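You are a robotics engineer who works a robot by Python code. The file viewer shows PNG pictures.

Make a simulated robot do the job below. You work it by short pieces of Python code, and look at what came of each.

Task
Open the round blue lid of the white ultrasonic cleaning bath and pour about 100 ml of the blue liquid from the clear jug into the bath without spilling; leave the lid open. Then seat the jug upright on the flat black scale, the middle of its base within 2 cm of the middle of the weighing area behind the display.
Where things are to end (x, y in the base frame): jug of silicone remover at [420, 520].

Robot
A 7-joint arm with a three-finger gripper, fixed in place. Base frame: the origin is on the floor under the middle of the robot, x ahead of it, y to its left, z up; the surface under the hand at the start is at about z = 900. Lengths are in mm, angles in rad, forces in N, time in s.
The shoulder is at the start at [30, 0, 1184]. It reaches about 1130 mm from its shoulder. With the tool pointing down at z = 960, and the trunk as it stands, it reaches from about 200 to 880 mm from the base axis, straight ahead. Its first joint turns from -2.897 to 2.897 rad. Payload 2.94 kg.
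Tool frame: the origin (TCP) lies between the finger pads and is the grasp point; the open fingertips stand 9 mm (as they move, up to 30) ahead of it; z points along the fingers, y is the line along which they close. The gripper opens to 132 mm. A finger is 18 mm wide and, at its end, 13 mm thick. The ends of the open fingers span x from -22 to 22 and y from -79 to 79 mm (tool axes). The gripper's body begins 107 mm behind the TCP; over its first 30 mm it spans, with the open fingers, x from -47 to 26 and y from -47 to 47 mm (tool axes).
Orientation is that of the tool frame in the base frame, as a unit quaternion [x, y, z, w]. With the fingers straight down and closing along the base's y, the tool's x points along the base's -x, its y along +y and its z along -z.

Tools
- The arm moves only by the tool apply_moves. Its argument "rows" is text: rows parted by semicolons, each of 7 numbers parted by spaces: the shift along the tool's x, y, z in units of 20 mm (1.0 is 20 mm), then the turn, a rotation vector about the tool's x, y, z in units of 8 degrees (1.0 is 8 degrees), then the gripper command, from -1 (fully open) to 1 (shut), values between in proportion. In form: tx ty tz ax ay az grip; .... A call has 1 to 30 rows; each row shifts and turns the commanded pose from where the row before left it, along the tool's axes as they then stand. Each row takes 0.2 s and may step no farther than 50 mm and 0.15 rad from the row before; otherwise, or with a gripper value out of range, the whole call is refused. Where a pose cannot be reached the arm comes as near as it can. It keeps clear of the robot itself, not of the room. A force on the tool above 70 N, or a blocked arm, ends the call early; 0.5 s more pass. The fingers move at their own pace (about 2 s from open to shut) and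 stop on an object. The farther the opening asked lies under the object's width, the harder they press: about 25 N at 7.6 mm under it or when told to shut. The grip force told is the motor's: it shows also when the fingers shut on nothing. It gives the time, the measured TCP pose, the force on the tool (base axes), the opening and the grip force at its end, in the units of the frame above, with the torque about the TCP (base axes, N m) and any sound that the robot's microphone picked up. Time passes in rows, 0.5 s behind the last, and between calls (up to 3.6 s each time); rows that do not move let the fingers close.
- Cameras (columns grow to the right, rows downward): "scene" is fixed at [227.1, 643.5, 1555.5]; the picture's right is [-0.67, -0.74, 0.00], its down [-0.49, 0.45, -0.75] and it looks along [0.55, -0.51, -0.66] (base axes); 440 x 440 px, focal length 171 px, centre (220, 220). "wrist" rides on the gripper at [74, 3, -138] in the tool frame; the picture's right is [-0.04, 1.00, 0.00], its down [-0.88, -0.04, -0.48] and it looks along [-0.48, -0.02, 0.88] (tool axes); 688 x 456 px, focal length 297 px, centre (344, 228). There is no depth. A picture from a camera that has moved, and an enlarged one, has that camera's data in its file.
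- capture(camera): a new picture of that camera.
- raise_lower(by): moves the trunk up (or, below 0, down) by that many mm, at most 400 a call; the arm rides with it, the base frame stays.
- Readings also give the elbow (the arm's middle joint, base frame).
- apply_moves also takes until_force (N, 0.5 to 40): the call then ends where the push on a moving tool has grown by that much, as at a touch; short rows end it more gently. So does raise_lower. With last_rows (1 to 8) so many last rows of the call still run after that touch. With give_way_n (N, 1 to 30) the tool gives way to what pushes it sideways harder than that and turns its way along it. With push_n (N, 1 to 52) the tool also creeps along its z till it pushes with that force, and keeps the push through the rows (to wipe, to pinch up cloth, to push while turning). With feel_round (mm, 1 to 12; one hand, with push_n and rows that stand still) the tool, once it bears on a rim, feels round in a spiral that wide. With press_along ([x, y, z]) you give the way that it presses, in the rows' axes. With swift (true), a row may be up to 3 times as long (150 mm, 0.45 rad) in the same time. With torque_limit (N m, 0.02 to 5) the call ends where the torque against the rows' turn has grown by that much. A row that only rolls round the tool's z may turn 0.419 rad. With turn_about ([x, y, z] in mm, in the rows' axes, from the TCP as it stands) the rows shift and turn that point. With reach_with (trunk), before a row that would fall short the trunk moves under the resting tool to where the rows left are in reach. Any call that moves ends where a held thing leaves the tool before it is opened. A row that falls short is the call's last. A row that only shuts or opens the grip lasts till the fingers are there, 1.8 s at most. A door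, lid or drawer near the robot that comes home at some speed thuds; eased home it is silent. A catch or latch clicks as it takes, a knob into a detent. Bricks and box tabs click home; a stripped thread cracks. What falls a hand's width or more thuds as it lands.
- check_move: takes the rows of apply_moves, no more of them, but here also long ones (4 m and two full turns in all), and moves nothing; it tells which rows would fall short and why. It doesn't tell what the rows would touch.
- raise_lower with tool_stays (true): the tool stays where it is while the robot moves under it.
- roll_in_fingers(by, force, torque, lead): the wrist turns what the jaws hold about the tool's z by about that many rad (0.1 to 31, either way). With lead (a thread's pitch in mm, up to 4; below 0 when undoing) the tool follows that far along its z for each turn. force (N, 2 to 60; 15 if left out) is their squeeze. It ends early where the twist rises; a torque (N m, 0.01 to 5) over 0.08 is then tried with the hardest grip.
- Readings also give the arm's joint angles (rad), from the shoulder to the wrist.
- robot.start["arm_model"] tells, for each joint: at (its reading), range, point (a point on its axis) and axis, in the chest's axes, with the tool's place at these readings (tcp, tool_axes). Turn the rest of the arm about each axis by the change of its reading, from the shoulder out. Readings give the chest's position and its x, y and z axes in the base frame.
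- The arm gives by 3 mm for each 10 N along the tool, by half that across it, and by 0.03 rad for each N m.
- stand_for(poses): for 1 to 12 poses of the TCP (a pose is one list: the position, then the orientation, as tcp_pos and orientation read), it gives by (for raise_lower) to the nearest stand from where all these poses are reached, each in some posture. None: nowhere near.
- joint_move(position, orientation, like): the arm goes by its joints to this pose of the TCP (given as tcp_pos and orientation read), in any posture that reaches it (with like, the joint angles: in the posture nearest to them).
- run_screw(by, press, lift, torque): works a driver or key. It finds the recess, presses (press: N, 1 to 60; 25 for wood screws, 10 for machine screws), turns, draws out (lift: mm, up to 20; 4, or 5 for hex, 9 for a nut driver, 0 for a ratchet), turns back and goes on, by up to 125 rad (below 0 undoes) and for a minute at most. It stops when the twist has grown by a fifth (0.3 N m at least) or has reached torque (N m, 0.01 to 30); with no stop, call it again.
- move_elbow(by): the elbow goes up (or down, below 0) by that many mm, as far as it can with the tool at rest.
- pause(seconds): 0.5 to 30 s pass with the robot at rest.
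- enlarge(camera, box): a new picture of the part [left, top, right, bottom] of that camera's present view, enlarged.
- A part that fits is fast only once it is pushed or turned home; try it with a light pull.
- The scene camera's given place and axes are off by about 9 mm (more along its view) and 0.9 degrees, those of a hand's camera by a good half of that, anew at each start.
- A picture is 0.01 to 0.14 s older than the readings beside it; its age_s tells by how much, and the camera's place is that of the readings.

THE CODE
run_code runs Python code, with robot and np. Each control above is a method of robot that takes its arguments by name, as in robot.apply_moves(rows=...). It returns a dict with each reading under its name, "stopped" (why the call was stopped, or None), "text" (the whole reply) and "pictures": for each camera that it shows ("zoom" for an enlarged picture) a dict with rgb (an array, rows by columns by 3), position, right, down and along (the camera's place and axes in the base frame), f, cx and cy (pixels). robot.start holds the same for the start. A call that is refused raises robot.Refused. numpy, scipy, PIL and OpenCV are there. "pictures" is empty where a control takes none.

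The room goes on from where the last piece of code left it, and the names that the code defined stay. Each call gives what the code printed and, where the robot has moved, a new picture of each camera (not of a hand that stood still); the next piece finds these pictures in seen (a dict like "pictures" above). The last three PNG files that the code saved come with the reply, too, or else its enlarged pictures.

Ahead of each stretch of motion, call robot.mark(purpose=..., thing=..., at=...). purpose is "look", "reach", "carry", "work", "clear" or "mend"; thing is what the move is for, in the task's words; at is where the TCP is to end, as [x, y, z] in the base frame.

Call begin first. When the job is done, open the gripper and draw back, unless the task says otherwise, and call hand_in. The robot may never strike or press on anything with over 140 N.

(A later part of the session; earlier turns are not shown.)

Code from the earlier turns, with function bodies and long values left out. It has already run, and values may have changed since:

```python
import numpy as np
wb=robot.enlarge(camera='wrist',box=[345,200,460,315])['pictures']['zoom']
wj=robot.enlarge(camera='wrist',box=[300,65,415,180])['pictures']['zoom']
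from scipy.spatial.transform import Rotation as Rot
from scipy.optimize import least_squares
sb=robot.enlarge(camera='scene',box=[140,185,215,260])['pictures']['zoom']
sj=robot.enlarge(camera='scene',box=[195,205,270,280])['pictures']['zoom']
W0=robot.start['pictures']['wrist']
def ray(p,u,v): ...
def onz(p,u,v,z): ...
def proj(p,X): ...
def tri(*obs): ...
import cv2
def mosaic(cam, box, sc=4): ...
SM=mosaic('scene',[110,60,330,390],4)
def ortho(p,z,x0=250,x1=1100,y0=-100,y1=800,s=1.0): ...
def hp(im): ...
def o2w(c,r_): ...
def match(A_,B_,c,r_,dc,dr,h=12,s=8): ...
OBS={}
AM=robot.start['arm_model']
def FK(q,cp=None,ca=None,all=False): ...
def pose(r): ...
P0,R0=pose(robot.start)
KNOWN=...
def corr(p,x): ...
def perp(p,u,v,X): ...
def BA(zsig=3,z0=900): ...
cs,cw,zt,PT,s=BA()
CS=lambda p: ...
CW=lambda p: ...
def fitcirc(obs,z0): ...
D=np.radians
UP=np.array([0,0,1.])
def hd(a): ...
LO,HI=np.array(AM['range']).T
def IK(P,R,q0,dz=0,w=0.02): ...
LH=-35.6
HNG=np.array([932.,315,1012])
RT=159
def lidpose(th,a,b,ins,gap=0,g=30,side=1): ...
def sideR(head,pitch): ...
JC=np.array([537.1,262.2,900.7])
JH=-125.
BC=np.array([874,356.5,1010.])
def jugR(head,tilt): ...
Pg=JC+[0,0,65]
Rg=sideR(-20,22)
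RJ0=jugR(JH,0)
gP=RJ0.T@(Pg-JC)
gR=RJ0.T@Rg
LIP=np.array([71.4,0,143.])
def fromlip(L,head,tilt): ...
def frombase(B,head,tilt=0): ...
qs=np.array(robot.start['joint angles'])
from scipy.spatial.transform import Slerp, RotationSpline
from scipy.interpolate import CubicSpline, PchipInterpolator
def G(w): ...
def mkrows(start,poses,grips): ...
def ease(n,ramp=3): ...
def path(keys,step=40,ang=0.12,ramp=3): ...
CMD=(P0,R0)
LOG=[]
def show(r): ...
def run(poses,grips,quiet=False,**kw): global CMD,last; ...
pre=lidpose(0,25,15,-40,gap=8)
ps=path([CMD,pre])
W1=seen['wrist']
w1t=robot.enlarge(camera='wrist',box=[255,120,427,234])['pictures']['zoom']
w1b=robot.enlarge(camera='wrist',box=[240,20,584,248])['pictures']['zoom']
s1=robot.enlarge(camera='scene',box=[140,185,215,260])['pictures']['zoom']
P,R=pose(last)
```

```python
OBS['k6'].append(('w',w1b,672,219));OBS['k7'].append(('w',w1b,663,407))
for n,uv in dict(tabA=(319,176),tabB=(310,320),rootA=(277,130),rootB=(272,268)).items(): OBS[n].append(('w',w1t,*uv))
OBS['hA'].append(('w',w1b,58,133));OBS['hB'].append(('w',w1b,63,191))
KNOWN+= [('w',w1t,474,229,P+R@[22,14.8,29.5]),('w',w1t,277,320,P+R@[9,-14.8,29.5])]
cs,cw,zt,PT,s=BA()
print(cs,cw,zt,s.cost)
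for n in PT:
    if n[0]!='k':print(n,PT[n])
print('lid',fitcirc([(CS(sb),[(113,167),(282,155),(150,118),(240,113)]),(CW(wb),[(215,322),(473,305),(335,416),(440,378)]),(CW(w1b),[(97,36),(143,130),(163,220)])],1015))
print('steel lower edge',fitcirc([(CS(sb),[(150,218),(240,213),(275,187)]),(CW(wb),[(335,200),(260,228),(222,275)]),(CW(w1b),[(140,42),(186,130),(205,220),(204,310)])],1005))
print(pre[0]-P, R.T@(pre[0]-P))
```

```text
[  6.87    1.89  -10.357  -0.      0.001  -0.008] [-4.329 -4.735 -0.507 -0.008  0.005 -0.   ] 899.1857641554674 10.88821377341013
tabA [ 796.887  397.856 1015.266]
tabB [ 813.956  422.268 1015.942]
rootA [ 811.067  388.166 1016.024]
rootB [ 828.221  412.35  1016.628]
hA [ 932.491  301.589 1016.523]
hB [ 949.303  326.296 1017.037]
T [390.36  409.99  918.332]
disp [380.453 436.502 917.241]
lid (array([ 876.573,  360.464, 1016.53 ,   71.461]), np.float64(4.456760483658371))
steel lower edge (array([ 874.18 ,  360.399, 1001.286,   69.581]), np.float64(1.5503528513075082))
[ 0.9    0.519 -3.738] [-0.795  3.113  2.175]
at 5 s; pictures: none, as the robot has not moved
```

```python
LH=-35.3;HNG=np.array([936.,317.6,1011.5]);RT=160
CMD=pose(last)
TH=[0,10,30,60,90,120]
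fa=PchipInterpolator(TH,[25,18,5,-15,-32,-44]);fb=PchipInterpolator(TH,[15,17,22,28,32,35]);fi=PchipInterpolator(TH,[9,11,15,18,20,20])
LP=lambda th,gap=0: lidpose(th,float(fa(th)),float(fb(th)),float(fi(th)),gap=gap)
r=run(path([CMD,LP(0,9)],step=15,ramp=2),G(30),until_force=6)
if not r['stopped']:
    robot.mark(purpose='work',thing='round blue lid of the ultrasonic cleaning bath',at=LP(105)[0].round().tolist())
    r=run([LP(0,3),LP(2),LP(4),LP(6)],G(30),until_force=15)
    if not r['stopped']:
        r=run([LP(6+64*u) for u in ease(13)],G(30))
z=robot.enlarge(camera='wrist',box=[255,120,427,234])
z=robot.enlarge(camera='scene',box=[135,165,225,255])
```

```text
clock: 7.2
tcp_pos: [792.8, 411.4, 1027.4]
orientation: [-0.481, 0.693, -0.44, 0.308]
force: [0.1, 0.1, -0.4]
ft_torque: [0.02, 0.0, 0.01]
grip_width: 29.6
finger_force: 0.2
joint angles: [-0.747, 0.747, 0.506, 1.011, -1.496, 0.946, 0.571]
elbow: [307.9, 254.6, 1379.4]
joints allow a turn about the tool's z of: [2.618, -3.491]
trunk travel left (down, up): [-248.0, 292.0]
chest position: [7.0, 5.1, 1184.0]
chest axes: [[1.0, 0.0, -0.0053], [0.0, 1.0, -0.0049], [0.0053, 0.0049, 1.0]]
err [-0.833 -0.533 -1.162] [ 0.205 -0.042 -0.041]
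clock: 8.6
tcp_pos: [796.0, 408.8, 1053.4]
orientation: [-0.487, 0.697, -0.421, 0.316]
force: [-0.4, 0.6, -0.4]
ft_torque: [0.0, 0.05, 0.02]
grip_width: 29.6
finger_force: 0.1
joint angles: [-0.731, 0.686, 0.504, 1.045, -1.477, 0.892, 0.548]
elbow: [301.7, 244.4, 1401.5]
joints allow a turn about the tool's z of: [2.618, -3.491]
trunk travel left (down, up): [-248.0, 292.0]
chest position: [6.8, 4.8, 1184.1]
chest axes: [[1.0, 0.0, -0.0051], [-0.0001, 1.0, -0.0046], [0.0051, 0.0046, 1.0]]
err [ 0.444 -0.647 -0.339] [ 0.066 -0.049  0.192]
clock: 12.0
tcp_pos: [880.1, 335.8, 1171.7]
orientation: [-0.416, 0.804, -0.187, 0.382]
force: [-0.3, -0.1, -0.9]
ft_torque: [0.02, 0.02, 0.0]
grip_width: 29.6
finger_force: 0.0
joint angles: [-0.473, 0.588, 0.286, 1.122, -0.855, 0.456, 0.169]
elbow: [315.6, 145.0, 1484.6]
joints allow a turn about the tool's z of: [3.142, -3.142]
trunk travel left (down, up): [-248.0, 292.0]
chest position: [6.3, 3.8, 1182.6]
chest axes: [[1.0, -0.0001, -0.0058], [0.0, 1.0, -0.0035], [0.0058, 0.0035, 1.0]]
err [-1.735 -0.291 -0.498] [-0.355 -0.137  0.153]
at 12 s; pictures: scene, wrist, 047_zoom.png, 048_zoom.png
```

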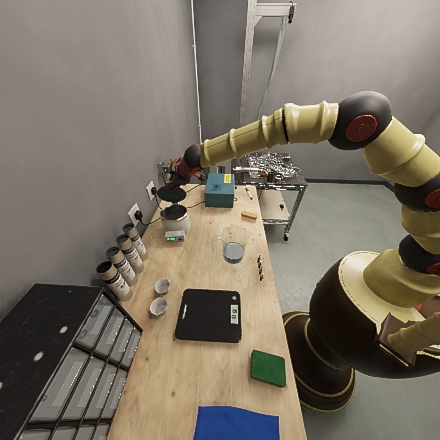

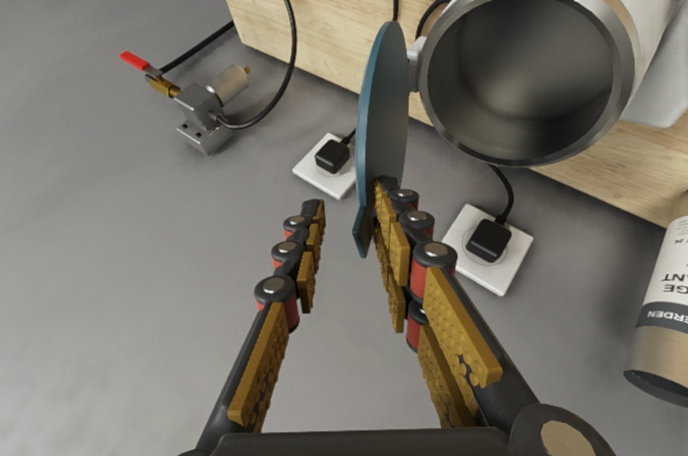

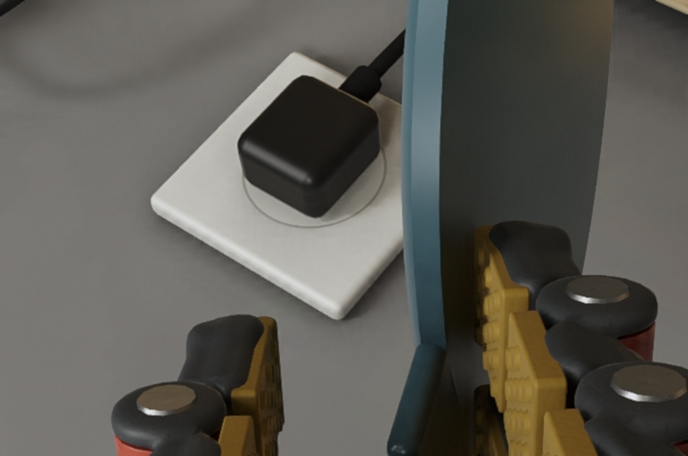

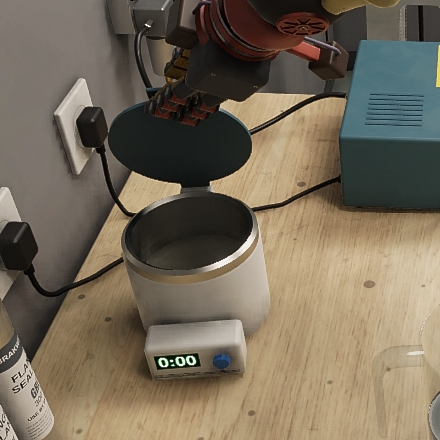

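```python
r2=last;W2=seen['wrist']
w2b=robot.enlarge(camera='wrist',box=[390,0,660,179])['pictures']['zoom']
s2b=robot.enlarge(camera='scene',box=[140,180,215,255])['pictures']['zoom']
ps=[LP(t) for t in np.arange(73,104,3)]
print(robot.check_move(rows=mkrows(CMD,ps+[LP(110),LP(118)],G(30)))['text'])
r=run(ps,G(30),until_force=2.5)
z=robot.enlarge(camera='wrist',box=[255,150,427,264])
```

```text
every row is in reach
clock: 15.9
tcp_pos: [950.1, 285.0, 1174.9]
orientation: [-0.322, 0.887, -0.063, 0.324]
force: [0.2, -0.3, -0.6]
ft_torque: [0.03, -0.01, 0.0]
grip_width: 29.6
finger_force: 0.1
joint angles: [-0.328, 0.873, 0.054, 0.834, -0.164, 0.712, -0.278]
elbow: [383.3, 120.8, 1426.8]
joints allow a turn about the tool's z of: [3.142, -2.618]
trunk travel left (down, up): [-248.0, 292.0]
chest position: [8.4, 2.6, 1182.5]
chest axes: [[1.0, 0.0, -0.0072], [-0.0001, 1.0, -0.0029], [0.0072, 0.0029, 1.0]]
err [-1.308  0.244 -0.847] [-0.1    0.095  0.179]
at 16 s; pictures: scene, wrist, 050_zoom.png, 051_zoom.png, 054_zoom.png
```

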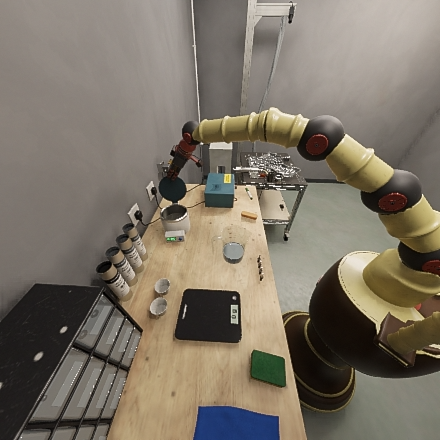

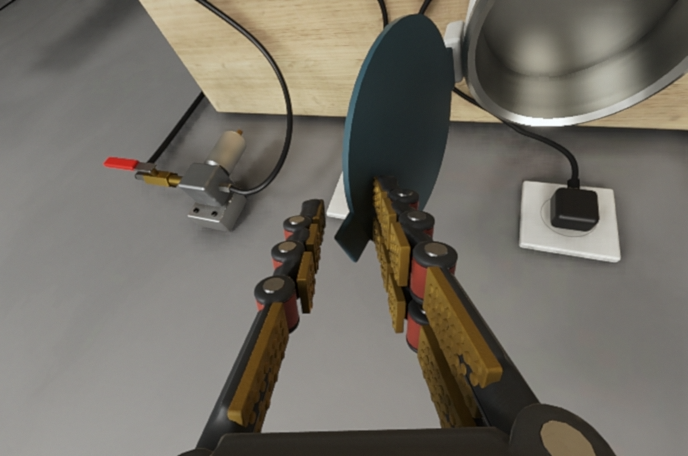

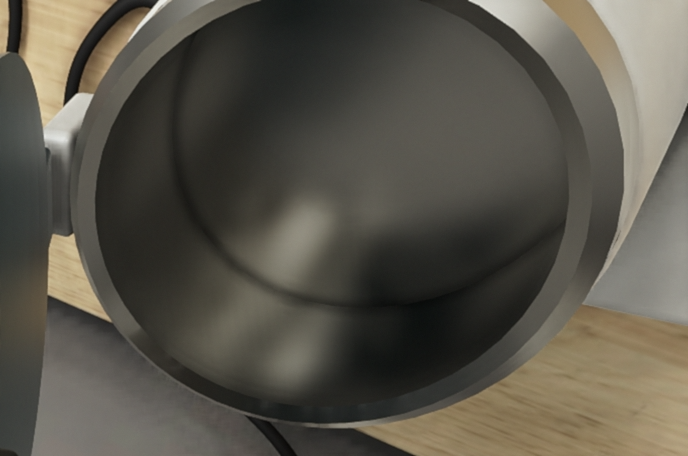

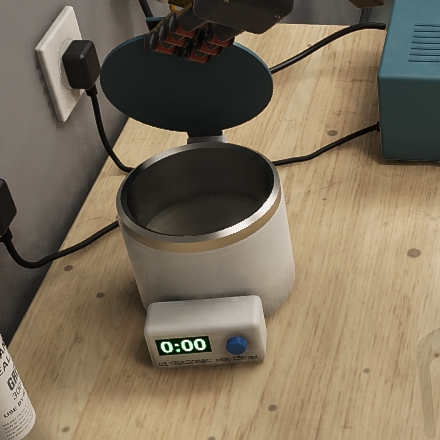

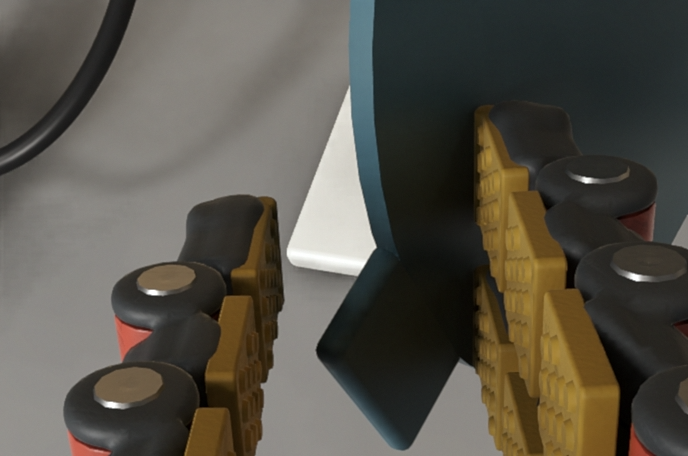

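```python
r3=last;W3=seen['wrist'];w3t=z['pictures']['zoom']
s3=robot.enlarge(camera='scene',box=[140,160,215,235])['pictures']['zoom']
def lidpt(X,th): return HNG+Rot.from_rotvec(hd(LH+90)*D(th)).apply(X-HNG)
for th in (98,100,102,104,106): print(th,[proj(CW(w3t),lidpt(PT[n]-[0,0,4],th)).round() for n in ('tabA','tabB','rootA')])
print('outer rim',fitcirc([(CS(s2b),[(117,197),(282,184),(200,243),(150,235),(255,225),(160,149)]),(CW(w2b),[(75,200),(623,170),(340,427),(150,363),(550,338),(110,70)])],1010))
print('inner rim',fitcirc([(CS(s2b),[(125,197),(274,186),(200,148),(150,164),(250,157)]),(CW(w2b),[(95,195),(569,190),(320,405),(160,345),(510,328),(135,80)])],1008))
for zf in (920,930,940,950):
    print(zf,[round(np.linalg.norm(onz(CW(w2b),u,v,zf)[:2]-[876,360]),1) for u,v in [(175,130),(200,230),(290,293),(400,303),(520,255)]])
```

```text
98 [array([457., 320.]), array([512., 418.]), array([501., 216.])]
100 [array([422., 311.]), array([480., 409.]), array([470., 210.])]
102 [array([388., 302.]), array([449., 399.]), array([440., 203.])]
104 [array([355., 291.]), array([420., 388.]), array([411., 195.])]
106 [array([325., 280.]), array([392., 376.]), array([384., 187.])]
outer rim (array([ 874.178,  359.652, 1013.537,   70.245]), np.float64(3.832895985504507))
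inner rim (array([ 876.381,  360.446, 1010.422,   62.085]), np.float64(2.999157954492212))
920 [np.float64(80.5), np.float64(91.5), np.float64(91.9), np.float64(87.2), np.float64(77.1)]
930 [np.float64(74.5), np.float64(83.7), np.float64(83.8), np.float64(80.3), np.float64(72.4)]
940 [np.float64(68.8), np.float64(75.9), np.float64(75.7), np.float64(73.4), np.float64(68.1)]
950 [np.float64(63.4), np.float64(68.1), np.float64(67.6), np.float64(66.7), np.float64(64.2)]
at 16 s; pictures: 056_zoom.png
```

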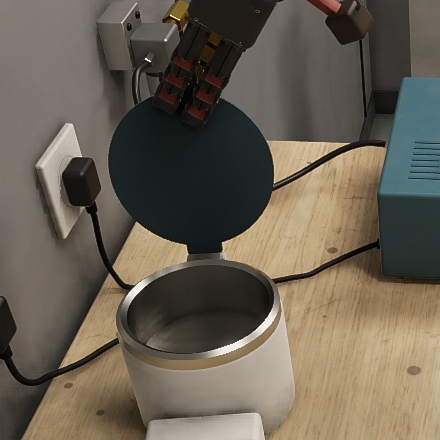

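```python
ps=[lidpose(t,float(fa(t)),float(fb(t)),20-(t-103)*0.5) for t in np.arange(104.5,112.1,1.5)]
r=run(ps,G(30),until_force=1.5)
w4t=robot.enlarge(camera='wrist',box=[255,150,427,264])['pictures']['zoom']
s4=robot.enlarge(camera='scene',box=[140,160,215,235])['pictures']['zoom']
```

```text
clock: 17.1
tcp_pos: [955.4, 280.2, 1175.9]
orientation: [-0.312, 0.895, -0.05, 0.313]
force: [-1.4, -0.3, 1.1]
ft_torque: [0.02, 0.03, -0.04]
grip_width: 29.9
finger_force: 0.7
joint angles: [-0.316, 0.918, 0.028, 0.777, -0.119, 0.773, -0.297]
elbow: [394.5, 116.9, 1418.9]
joints allow a turn about the tool's z of: [3.316, -2.618]
trunk travel left (down, up): [-248.0, 292.0]
chest position: [7.9, 2.6, 1182.5]
chest axes: [[1.0, -0.0002, -0.0068], [0.0002, 1.0, -0.003], [0.0068, 0.003, 1.0]]
stopped in row 4: the force on the tool changed by as much as was asked; the commanded pose now lies on the row's line, as far along as the tool got
err [-16.245   9.977   2.793] [-2.465 -2.9    1.414]
at 17 s; pictures: scene, wrist, 058_zoom.png, 059_zoom.png
```

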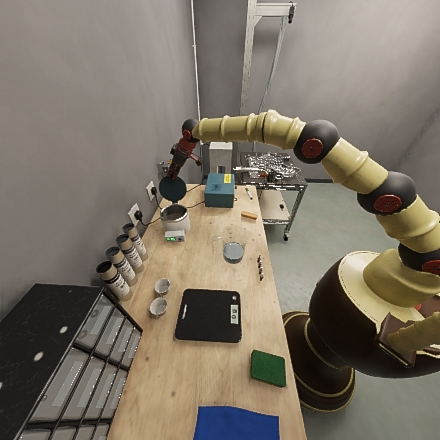

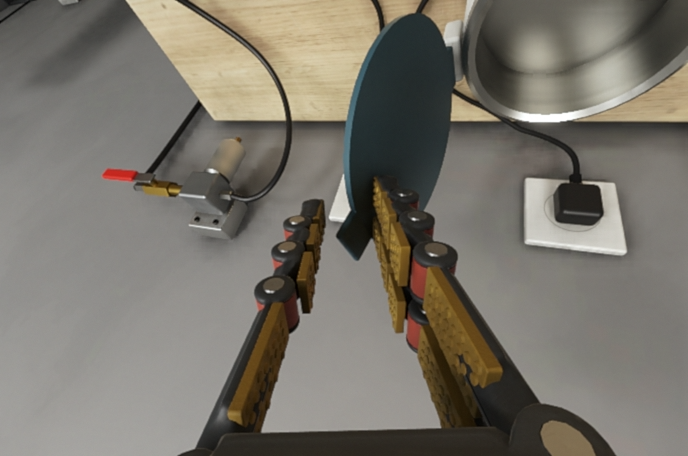

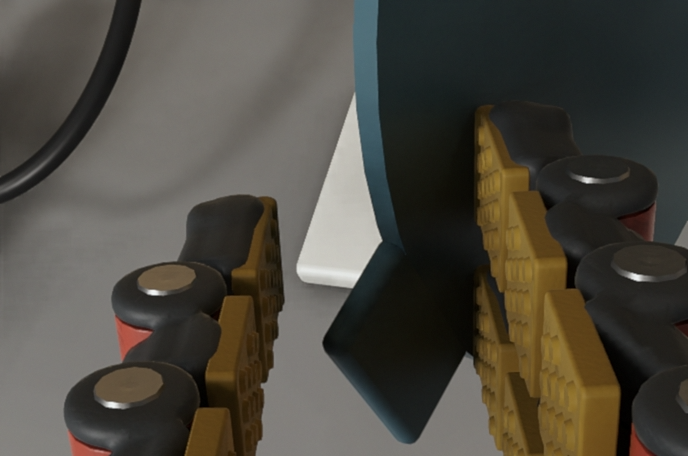

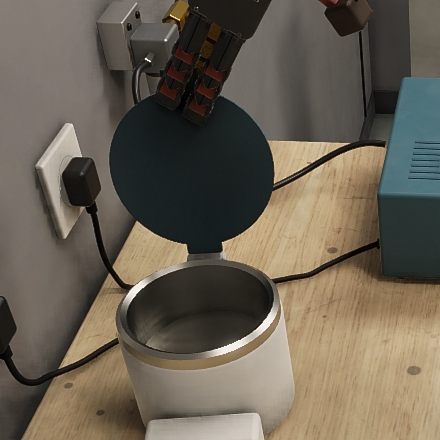

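```python
print('liquid',fitcirc([(CS(sj),[(163,265),(226,219),(289,268),(227,319)]),(CW(wj),[(224,190),(330,79),(435,190),(332,303)])],935))
print('rim',fitcirc([(CS(sj),[(152,170),(166,141),(205,119),(235,116),(165,205),(200,229),(245,237),(280,229)]),(CW(wj),[(330,68),(430,97),(478,170),(487,225),(470,295),(420,354),(350,381),(270,370),(208,310)])],1040))
print('spout',tri((CS(sj),333,166),(CW(wj),180,128)))
print('pin tops',tri((CS(SM),611,855),(CW(W0),353.5,6.5)),tri((CS(SM),601,781),(CW(W0),316.5,52.5)))
print('camera cube',[ (R0.T@(o+d*((P0[1]+yy-o[1])/d[1])-P0)).round() for (o,d),yy in [(ray(CS(SM),739,62),-14),(ray(CS(SM),712,112),-14),(ray(CS(SM),680,108),20),(ray(CS(SM),712,64),20)]])
def sideR(head,pitch):
    z=np.cos(D(pitch))*hd(head)-np.sin(D(pitch))*UP;x=-(np.sin(D(pitch))*hd(head)+np.cos(D(pitch))*UP)
    return np.stack([x,np.cross(z,x),z],1)
JC=np.array([538.,264,899.5]);BC=np.array([876,360,1011.])
Rg=sideR(-25,25);Pg=JC+[0,0,68]-Rg[:,2]*8
gP=RJ0.T@(Pg-JC);gR=RJ0.T@Rg
P,R=pose(last)
back=(P-R[:,2]*50,R)
seq=[('via',(np.array([500,300,1170.]),sideR(-15,30))),('pregrasp',(Pg-Rg[:,2]*100,Rg)),('grasp',(Pg,Rg)),('carry',frombase(np.array([620,340,950]),-80)),('p0',fromlip(BC-hd(-30)*80+[0,0,80],-30,0)),('p55',fromlip(BC-hd(-30)*25+[0,0,30],-30,55)),('p75',fromlip(BC-hd(-30)*25+[0,0,25],-30,75)),('place',frombase(np.array([420,520,918]),-30))]
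seq.append(('away',(seq[-1][1][0]-seq[-1][1][1][:,2]*100,seq[-1][1][1])))
q=[-0.9,0.3,0.6,1.5,1.4,-0.8,-0.6]
for n,(P,R) in seq:
    q,e=IK(P,R,q);print('  ',n,P.round(),q.round(2),round(e,1),FK(q,all=True)[2][[3,5]].round().tolist())
    if n=='via':qv=q
    if n=='pregrasp':qp=q
qb,_=IK(*back,last['joint angles'])
for tgt in (qv,qp):
  for u in np.linspace(0,1,9):
    p,rr=FK(qb+(tgt-qb)*u);print(round(u,2),p.round(),rr[:,2].round(2),rr[:,0].round(2))
```

```text
liquid (array([538.381, 263.888, 938.564,  49.579]), np.float64(0.5150443834869307))
rim (array([ 538.225,  263.123, 1043.994,   59.348]), np.float64(1.030033650672813))
spout (array([ 497.267,  204.449, 1041.915]), [0.1, 0.1])
pin tops (array([374.238, 266.352, 946.974]), [1.2, 1.2]) (array([435.641, 202.89 , 950.431]), [0.4, 0.4])
camera cube [array([  89.,  -14., -157.]), array([  80.,  -14., -137.]), array([  82.,   20., -140.]), array([  94.,   20., -157.])]
   via [ 500.  300. 1170.] [-0.97 -0.05  0.54  1.93  1.71 -0.97 -0.86] 0.0 [[103.0, 109.0, 1586.0], [276.0, 360.0, 1304.0]]
   pregrasp [ 449.  305. 1013.] [-1.11  0.24  0.74  1.79  1.73 -1.16 -0.42] 0.0 [[144.0, 235.0, 1494.0], [229.0, 408.0, 1126.0]]
   grasp [531. 267. 971.] [-0.92  0.32  0.78  1.71  1.52 -1.09 -0.37] 0.0 [[205.0, 231.0, 1460.0], [311.0, 370.0, 1084.0]]
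   carry [ 613.  338. 1021.] [-0.62  0.16  0.8   1.8   0.36 -0.76 -0.15] 0.0 [[226.0, 141.0, 1501.0], [385.0, 254.0, 1135.0]]
   p0 [ 742.  429. 1019.] [-0.31  0.72  0.36  1.37 -1.36 -0.82  0.77] 0.1 [[376.0, 111.0, 1422.0], [659.0, 201.0, 1133.0]]
   p55 [ 765.  416. 1057.] [-0.2   0.99  0.21  1.15 -1.46 -1.3   1.74] 0.0 [[431.0, 84.0, 1349.0], [747.0, 150.0, 1088.0]]
   p75 [ 775.  410. 1085.] [-0.19  1.05  0.18  1.11 -1.36 -1.42  2.04] 0.0 [[440.0, 81.0, 1331.0], [760.0, 143.0, 1074.0]]
   place [418. 513. 989.] [-0.75  0.37  0.56  1.99 -0.54 -0.93  0.13] 0.1 [[237.0, 194.0, 1495.0], [335.0, 285.0, 1103.0]]
   away [ 387.  428. 1032.] [-0.63  0.18  0.56  2.22 -0.66 -0.98  0.13] 0.0 [[208.0, 130.0, 1543.0], [303.0, 200.0, 1145.0]]
0.0 [ 926.  275. 1216.] [ 0.59  0.11 -0.8 ] [-0.61 -0.59 -0.53]
0.12 [ 886.  382. 1228.] [ 0.62  0.33 -0.72] [-0.52 -0.51 -0.68]
0.25 [ 840.  461. 1247.] [ 0.65  0.47 -0.6 ] [-0.47 -0.38 -0.8 ]
0.38 [ 793.  506. 1263.] [ 0.7   0.52 -0.49] [-0.45 -0.22 -0.87]
0.5 [ 746.  519. 1268.] [ 0.76  0.49 -0.42] [-0.45 -0.07 -0.89]
0.62 [ 698.  501. 1258.] [ 0.83  0.39 -0.39] [-0.45  0.05 -0.89]
0.75 [ 643.  456. 1234.] [ 0.88  0.23 -0.41] [-0.45  0.13 -0.89]
0.88 [ 578.  387. 1202.] [ 0.89  0.02 -0.46] [-0.46  0.15 -0.88]
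1.0 [ 500.  300. 1170.] [ 0.84 -0.22 -0.5 ] [-0.48  0.13 -0.87]
0.0 [ 926.  275. 1216.] [ 0.59  0.11 -0.8 ] [-0.61 -0.59 -0.53]
0.12 [ 885.  400. 1190.] [ 0.6   0.33 -0.73] [-0.56 -0.48 -0.68]
0.25 [ 835.  492. 1171.] [ 0.62  0.47 -0.63] [-0.55 -0.32 -0.77]
0.38 [ 782.  547. 1151.] [ 0.66  0.51 -0.55] [-0.57 -0.13 -0.81]
0.5 [ 727.  564. 1122.] [ 0.73  0.46 -0.51] [-0.59  0.04 -0.81]
0.62 [ 670.  543. 1085.] [ 0.8   0.33 -0.5 ] [-0.57  0.18 -0.8 ]
0.75 [ 605.  489. 1047.] [ 0.85  0.13 -0.51] [-0.53  0.26 -0.81]
0.88 [ 531.  406. 1019.] [ 0.86 -0.12 -0.5 ] [-0.46  0.26 -0.85]
1.0 [ 449.  305. 1013.] [ 0.82 -0.38 -0.42] [-0.38  0.18 -0.91]
at 17 s; pictures: none, as the robot has not moved
```

```python
CMD=pose(last);P,R=CMD
back=(P-R[:,2]*60,R)
ps=path([CMD,back],step=25,ramp=2)
robot.mark(purpose='clear',thing='round blue lid of the ultrasonic cleaning bath',at=back[0].round().tolist())
r=run(ps,[G(30)]*(len(ps)-1)+[-1])
via=(np.array([462,299,1135.]),Rg)
qv,_=IK(*via,qv)
robot.mark(purpose='reach',thing='clear jug',at=Pg.round().tolist())
try:
    r=robot.joint_move(position=via[0].tolist(),orientation=Rot.from_matrix(via[1]).as_quat().tolist(),like=qv.tolist());last=r;CMD=pose(r)
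    print(r['text'])
except robot.Refused as e: print('refused',e)
```

```text
clock: 19.1
tcp_pos: [921.0, 274.5, 1224.2]
orientation: [-0.309, 0.898, -0.046, 0.311]
force: [-0.3, 0.5, 0.8]
ft_torque: [-0.01, 0.02, -0.01]
grip_width: 106.5
finger_force: 0.1
joint angles: [-0.323, 0.771, 0.051, 0.899, -0.117, 0.782, -0.284]
elbow: [359.3, 108.9, 1465.8]
joints allow a turn about the tool's z of: [3.142, -2.618]
trunk travel left (down, up): [-248.0, 292.0]
chest position: [7.9, 3.3, 1184.1]
chest axes: [[1.0, 0.0, -0.0066], [0.0, 1.0, -0.003], [0.0066, 0.003, 1.0]]
err [1.129 0.656 0.37 ] [ 0.464  0.439 -0.283]
clock: 22.8
tcp_pos: [461.4, 299.0, 1136.3]
orientation: [0.183, 0.825, -0.116, 0.521]
force: [-0.3, 0.4, -0.2]
ft_torque: [0.01, 0.01, -0.01]
grip_width: 131.6
finger_force: 0.1
joint angles: [-1.086, 0.145, 0.391, 2.012, 1.787, -1.18, -0.642]
elbow: [117.9, 161.4, 1573.7]
trunk travel left (down, up): [-248.0, 292.0]
chest position: [3.5, 4.2, 1179.6]
chest axes: [[1.0, 0.0, -0.0024], [0.0, 1.0, -0.0037], [0.0024, 0.0037, 1.0]]
at 23 s; pictures: scene, wrist
```

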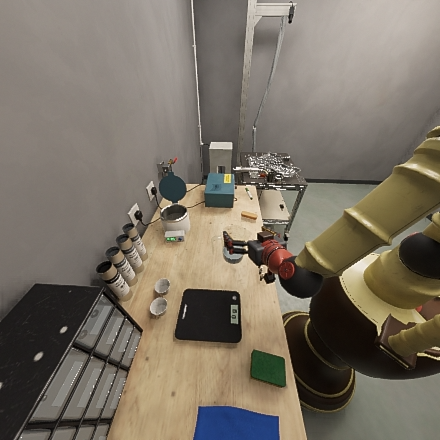

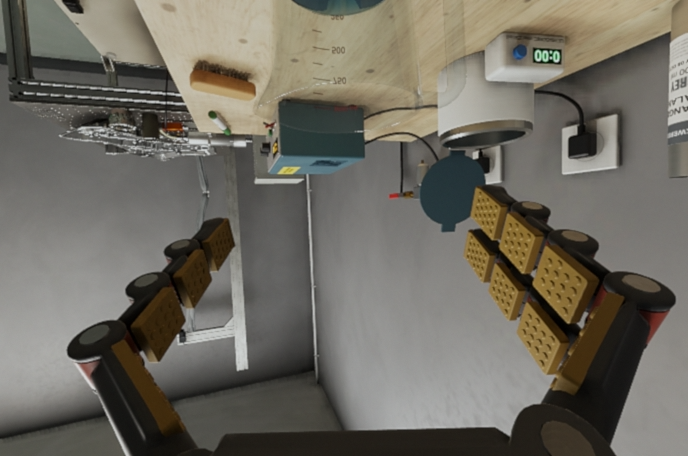

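```python
W5=seen['wrist']
w5b=robot.enlarge(camera='wrist',box=[400,20,630,172])['pictures']['zoom']
pg=(Pg-hd(-25)*62+[0,0,10],Rg)
r=run(path([CMD,pg],step=35),-1)
W6=robot.capture(camera='wrist')['pictures']['wrist']
w6=robot.enlarge(camera='wrist',box=[180,90,524,318])['pictures']['zoom']
s6=robot.enlarge(camera='scene',box=[190,210,300,320])['pictures']['zoom']
```

```text
clock: 25.5
tcp_pos: [477.1, 293.0, 980.2]
orientation: [0.182, 0.822, -0.116, 0.528]
force: [-0.1, 0.0, 1.2]
ft_torque: [-0.03, -0.04, 0.0]
grip_width: 131.6
finger_force: 0.0
joint angles: [-1.052, 0.403, 0.559, 1.897, 1.618, -1.138, -0.304]
elbow: [178.3, 257.1, 1482.0]
joints allow a turn about the tool's z of: [3.491, -2.618]
trunk travel left (down, up): [-244.0, 296.0]
chest position: [4.1, 5.1, 1178.5]
chest axes: [[1.0, 0.0, -0.0028], [0.0, 1.0, -0.0043], [0.0028, 0.0043, 1.0]]
err [ 1.862 -0.267 -0.681] [-0.096 -0.407  0.085]
at 26 s; pictures: scene, wrist, 064_zoom.png, 067_zoom.png, 068_zoom.png
```

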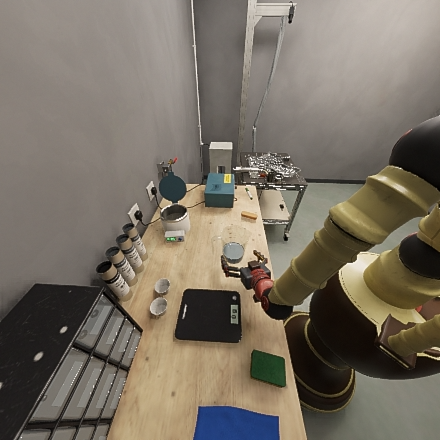

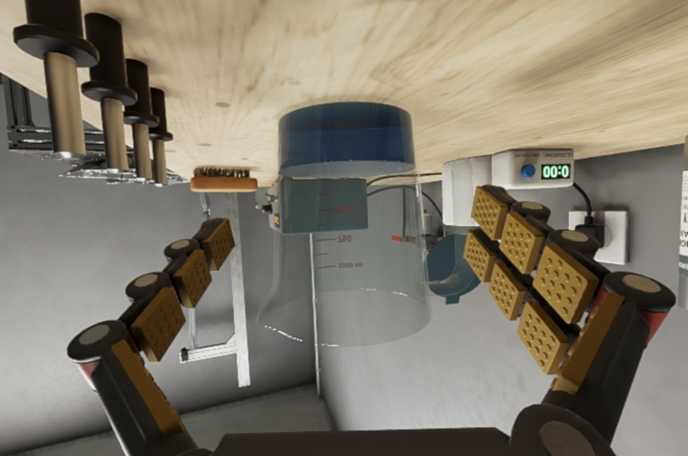

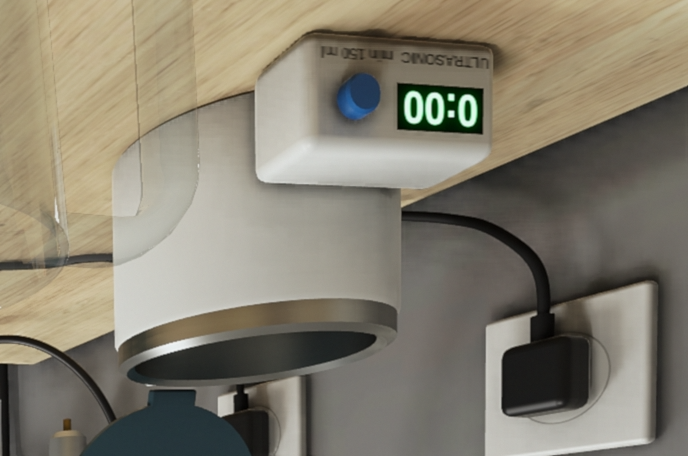

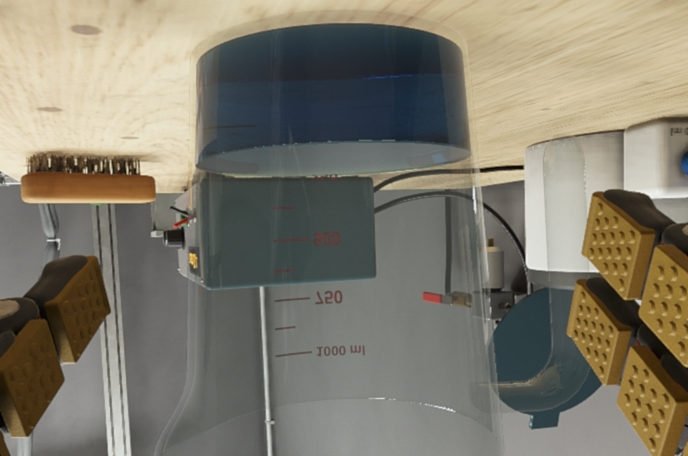

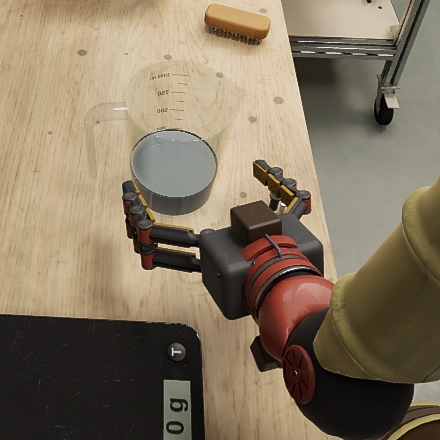

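```python
r6=last
w6a=robot.enlarge(camera='wrist',box=[260,90,432,204])['pictures']['zoom']
w6b=robot.enlarge(camera='wrist',box=[260,170,432,284])['pictures']['zoom']
w6c=robot.enlarge(camera='wrist',box=[240,220,470,372])['pictures']['zoom']
for n in ('k0','k1','k2','k3','k4'): print(n,PT[n],proj(CW(w6),PT[n]))
```

```text
k0 [784.626 197.584 899.182] [389.631 145.47 ]
k1 [695.778 111.852 899.183] [234.748 143.562]
k2 [539.339 114.708 899.189] [ 52.286 105.644]
k3 [537.688  61.868 899.187] [-21.668 118.291]
k4 [470.414 214.356 899.173] [87.778 23.997]
at 26 s; pictures: 070_zoom.png, 071_zoom.png, 072_zoom.png
```

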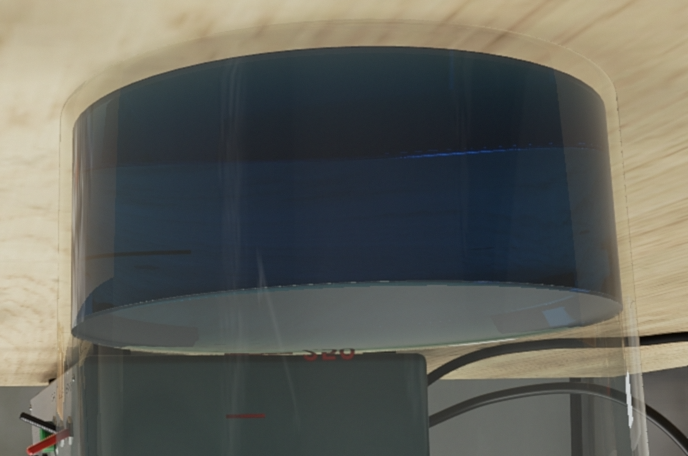

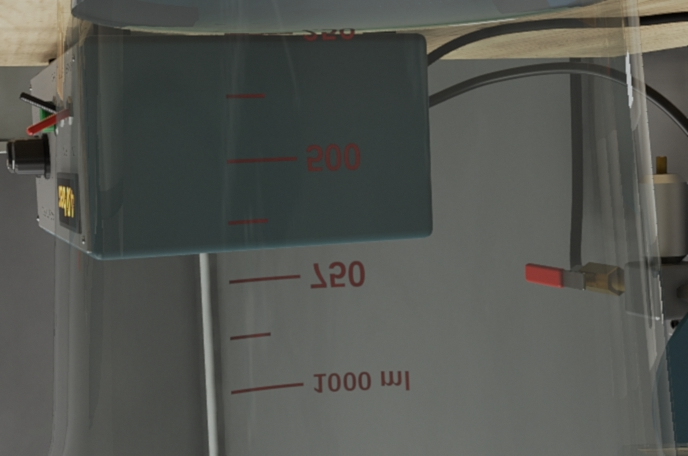

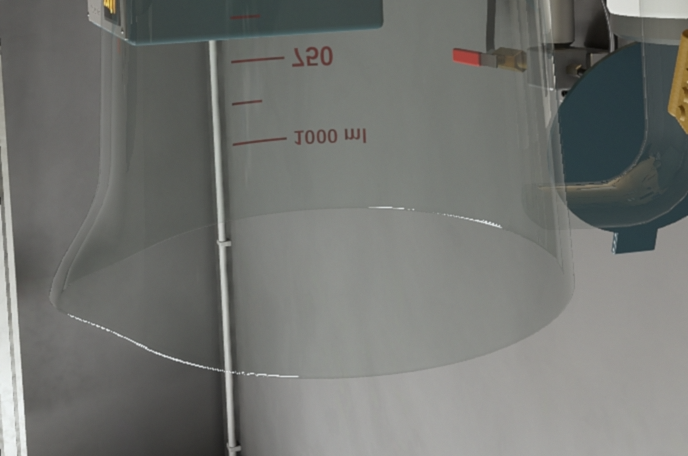

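```python
OBS['k2'].append(('w',w6,49,109));OBS['k4'].append(('w',w6,85,29))
OBS['spout']=[('s',sj,333,166),('w',wj,180,128),('w',w6c,50,298)]
cs,cw,zt,PT,s=BA()
print(cs,cw,zt,s.cost,PT['spout'],PT['tabA'])
ang=np.linspace(0,2*np.pi,1441)
def circ(c,z,r_): return np.stack([c[0]+r_*np.cos(ang),c[1]+r_*np.sin(ang),np.full_like(ang,z)],1)
def sd(poly,pts):
    C=poly.astype(np.float32).reshape(-1,1,2)
    return np.array([cv2.pointPolygonTest(C,(float(u),float(v)),True) for u,v in pts])
def fitc(obs,x0):
    def res(x): return np.concatenate([sd(proj(p,circ(x[:2],x[2],x[3])),pts)*np.linalg.norm(x[:3]-p['position'])/p['f'] for p,pts in obs])
    s=least_squares(res,x0,diff_step=1e-4);return s.x,np.abs(s.fun).max()
lev=[(71,330),(623,303),(130,302),(250,286),(400,281),(550,287),(150,351),(300,352),(450,342),(560,327)]
flo=[(100,100),(200,61),(370,46),(500,56),(580,79)]
rim=[(300,213),(400,207),(500,227),(574,285),(500,350),(400,373),(300,377)]
print('liquid',fitc([(CS(sj),[(163,265),(226,219),(289,268),(227,319)]),(CW(wj),[(224,190),(330,79),(435,190),(332,303)]),(CW(w6a),lev)],[538,264,939,49.5]))
print('rim',fitc([(CS(sj),[(152,170),(166,141),(205,119),(235,116),(165,205),(200,229),(245,237),(280,229)]),(CW(wj),[(330,68),(430,97),(478,170),(487,225),(470,295),(420,354),(350,381),(270,370),(208,310)]),(CW(w6c),rim)],[538,264,1044,59]))
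xl,_=fitc([(CS(sj),[(163,265),(226,219),(289,268),(227,319)]),(CW(wj),[(224,190),(330,79),(435,190),(332,303)]),(CW(w6a),lev)],[538,264,939,49.5])
def oncyl(p,u,v,c,rf,far):
    o,d=ray(p,u,v);r_=50
    for _ in range(6):
        a_=d[:2]@d[:2];b_=d[:2]@(o[:2]-c);c_=(o[:2]-c)@(o[:2]-c)-r_**2
        t=(-b_+(1 if far else -1)*np.sqrt(max(b_**2-a_*c_,0)))/a_;X=o+t*d;r_=rf(X[2])
    return X
def sil(p,u,v,c):
    o,d=ray(p,u,v);t=-(d[:2]@(o[:2]-c))/(d[:2]@d[:2]);X=o+t*d;return round(X[2],1),round(np.linalg.norm(X[:2]-c),2)
c=xl[:2]
print('liq sil',[sil(CW(w6a),*uv,c) for uv in [(73,135),(606,110),(71,325),(623,298)]])
print('out sil',[sil(CW(w6a),*uv,c) for uv in [(61,115),(618,92),(58,325),(636,298)]],[sil(CW(w6c),*uv,c) for uv in [(101,100),(99,180),(88,215),(65,255),(50,298),(574,280),(552,60)]])
rf=lambda z:49.5+(z-939)*0.07
print('floor',[oncyl(CW(w6a),*uv,c,rf,0)[2].round(1) for uv in flo])
print('level',[oncyl(CW(w6a),*uv,c,rf,0)[2].round(1) for uv in lev[2:6]],[oncyl(CW(w6a),*uv,c,rf,1)[2].round(1) for uv in lev[6:]])
print('marks',[oncyl(CW(w6b),245,v,c,lambda z:rf(z)+2.3,1)[2].round(1) for v in (96,160.5,222,280.5,336.5,391)])
print('125 near',oncyl(CW(w6a),170,253,c,lambda z:rf(z)+2.3,0))
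print('handle',[sil(CW(w6),*uv,c) for uv in [(545,145),(585,145),(552,260),(597,330),(520,410)]])
```

```text
[  5.385   1.274 -10.738  -0.001   0.004  -0.007] [-3.975 -4.772 -0.957 -0.006  0.004  0.002] 900.2110894550262 13.221769062697641 [ 495.653  205.401 1044.341] [ 795.799  397.43  1015.414]
liquid (array([537.167, 263.789, 938.485,  49.833]), np.float64(1.1691594273516708))
rim (array([ 537.005,  263.447, 1045.065,   59.252]), np.float64(1.1263909618028582))
liq sil [(np.float64(904.6), np.float64(48.11)), (np.float64(904.7), np.float64(47.98)), (np.float64(937.8), np.float64(50.37)), (np.float64(937.5), np.float64(50.08))]
out sil [(np.float64(901.3), np.float64(49.98)), (np.float64(902.0), np.float64(50.1)), (np.float64(937.9), np.float64(52.62)), (np.float64(937.7), np.float64(52.3))] [(np.float64(996.0), np.float64(56.55)), (np.float64(1015.2), np.float64(58.15)), (np.float64(1023.2), np.float64(61.2)), (np.float64(1031.7), np.float64(67.03)), (np.float64(1041.0), np.float64(71.03)), (np.float64(1044.0), np.float64(58.81)), (np.float64(990.9), np.float64(54.88))]
floor [np.float64(903.9), np.float64(903.8), np.float64(904.3), np.float64(904.4), np.float64(903.9)]
level [np.float64(937.8), np.float64(937.9), np.float64(938.4), np.float64(938.7)] [np.float64(939.2), np.float64(938.7), np.float64(938.4), np.float64(938.4)]
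marks [np.float64(952.7), np.float64(967.3), np.float64(981.5), np.float64(995.1), np.float64(1008.3), np.float64(1021.3)]
125 near [486.089 258.899 932.024]
handle [(np.float64(939.0), np.float64(74.13)), (np.float64(940.6), np.float64(86.12)), (np.float64(977.0), np.float64(75.76)), (np.float64(999.3), np.float64(89.05)), (np.float64(1029.7), np.float64(64.58))]
at 26 s; pictures: none, as the robot has not moved
```

```python
JC=np.array([537.1,263.7,900.2])
Pg=JC+[0,0,68]-Rg[:,2]*8
CMD=pose(last)
robot.mark(purpose='reach',thing='clear jug',at=Pg.round().tolist())
r=run(path([CMD,(Pg,Rg)],step=18,ramp=2),-1)
if not r['stopped'] and np.linalg.norm(r['force'])<4:
    r=run([CMD],1)
W7=robot.capture(camera='wrist')['pictures']['wrist']
w7=robot.enlarge(camera='wrist',box=[180,60,524,288])['pictures']['zoom']
s7=robot.enlarge(camera='scene',box=[195,205,270,280])['pictures']['zoom']
```

```text
clock: 27.1
tcp_pos: [531.4, 266.7, 971.3]
orientation: [0.185, 0.823, -0.117, 0.524]
force: [0.0, 0.3, 0.2]
ft_torque: [0.02, 0.0, 0.0]
grip_width: 131.6
finger_force: 0.1
joint angles: [-0.922, 0.424, 0.564, 1.866, 1.499, -1.093, -0.309]
elbow: [210.5, 239.3, 1472.8]
joints allow a turn about the tool's z of: [3.491, -2.618]
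trunk travel left (down, up): [-244.0, 296.0]
chest position: [3.7, 5.4, 1179.7]
chest axes: [[1.0, 0.0, -0.0035], [-0.0001, 1.0, -0.004], [0.0035, 0.004, 1.0]]
err [ 0.871 -0.064 -0.281] [ 0.087  0.011 -0.29 ]
clock: 28.7
tcp_pos: [530.1, 265.7, 971.6]
orientation: [0.183, 0.824, -0.117, 0.523]
force: [-1.6, -2.0, 3.0]
mean force: [-1.07, -0.72, 1.23]
ft_torque: [0.0, 0.07, 0.05]
grip_width: 116.4
finger_force: 25.2
joint angles: [-0.922, 0.424, 0.564, 1.866, 1.501, -1.093, -0.316]
elbow: [213.3, 240.4, 1472.2]
joints allow a turn about the tool's z of: [3.491, -2.618]
trunk travel left (down, up): [-244.0, 296.0]
chest position: [3.0, 4.4, 1179.7]
chest axes: [[1.0, 0.0, -0.0027], [-0.0001, 1.0, -0.0038], [0.0027, 0.0038, 1.0]]
err [-0.429 -1.064  0.019] [ 0.001  0.192 -0.094]
at 29 s; pictures: scene, wrist, 076_zoom.png, 077_zoom.png
```

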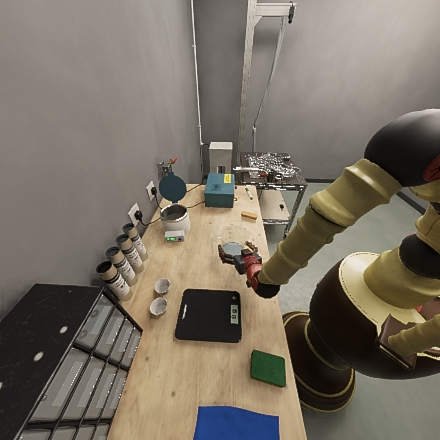

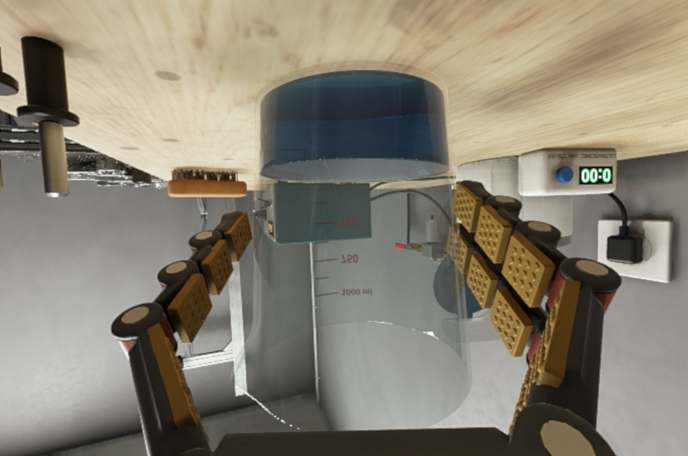

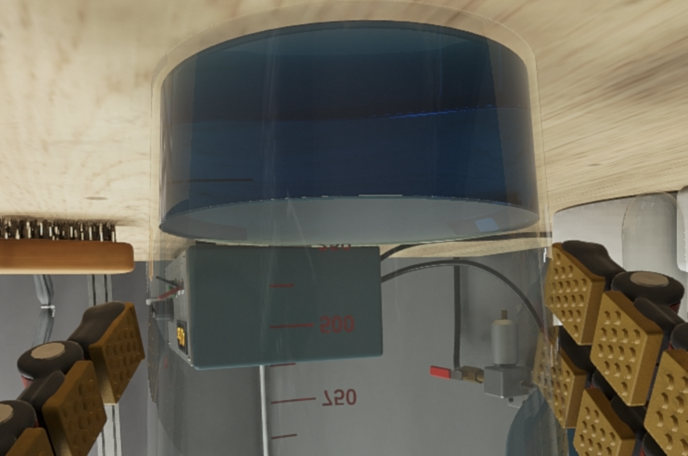

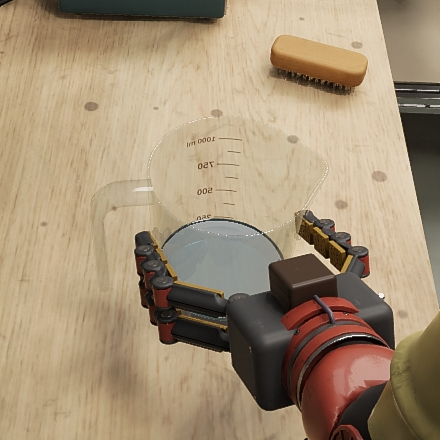

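```python
r7=last
z=robot.enlarge(camera='wrist',box=[190,190,305,266])
z=robot.enlarge(camera='wrist',box=[400,170,572,284])
w7a=robot.enlarge(camera='wrist',box=[240,50,470,202])['pictures']['zoom']
print('liquid',fitc([(CS(s7),[(160,262),(222,220),(283,258),(180,231),(260,228)]),(CW(w7),[(159,227),(540,212),(250,201),(380,195),(480,199),(250,242),(350,242),(480,232)])],[538,264,939,49.5]))
print('spout',onz(CS(s7),329,165,1044.3),onz(CS(sj),333,166,1044.3),'handle',onz(CS(s7),92,200,1027),onz(CS(sj),96,200,1027))
```

```text
liquid (array([537.946, 265.806, 938.905,  49.781]), np.float64(1.3777173609578905))
spout [ 497.876  207.564 1044.3  ] [ 495.312  206.192 1044.3  ] handle [ 597.864  346.234 1027.   ] [ 595.959  344.107 1027.   ]
at 29 s; pictures: 079_zoom.png, 080_zoom.png, 081_zoom.png
```

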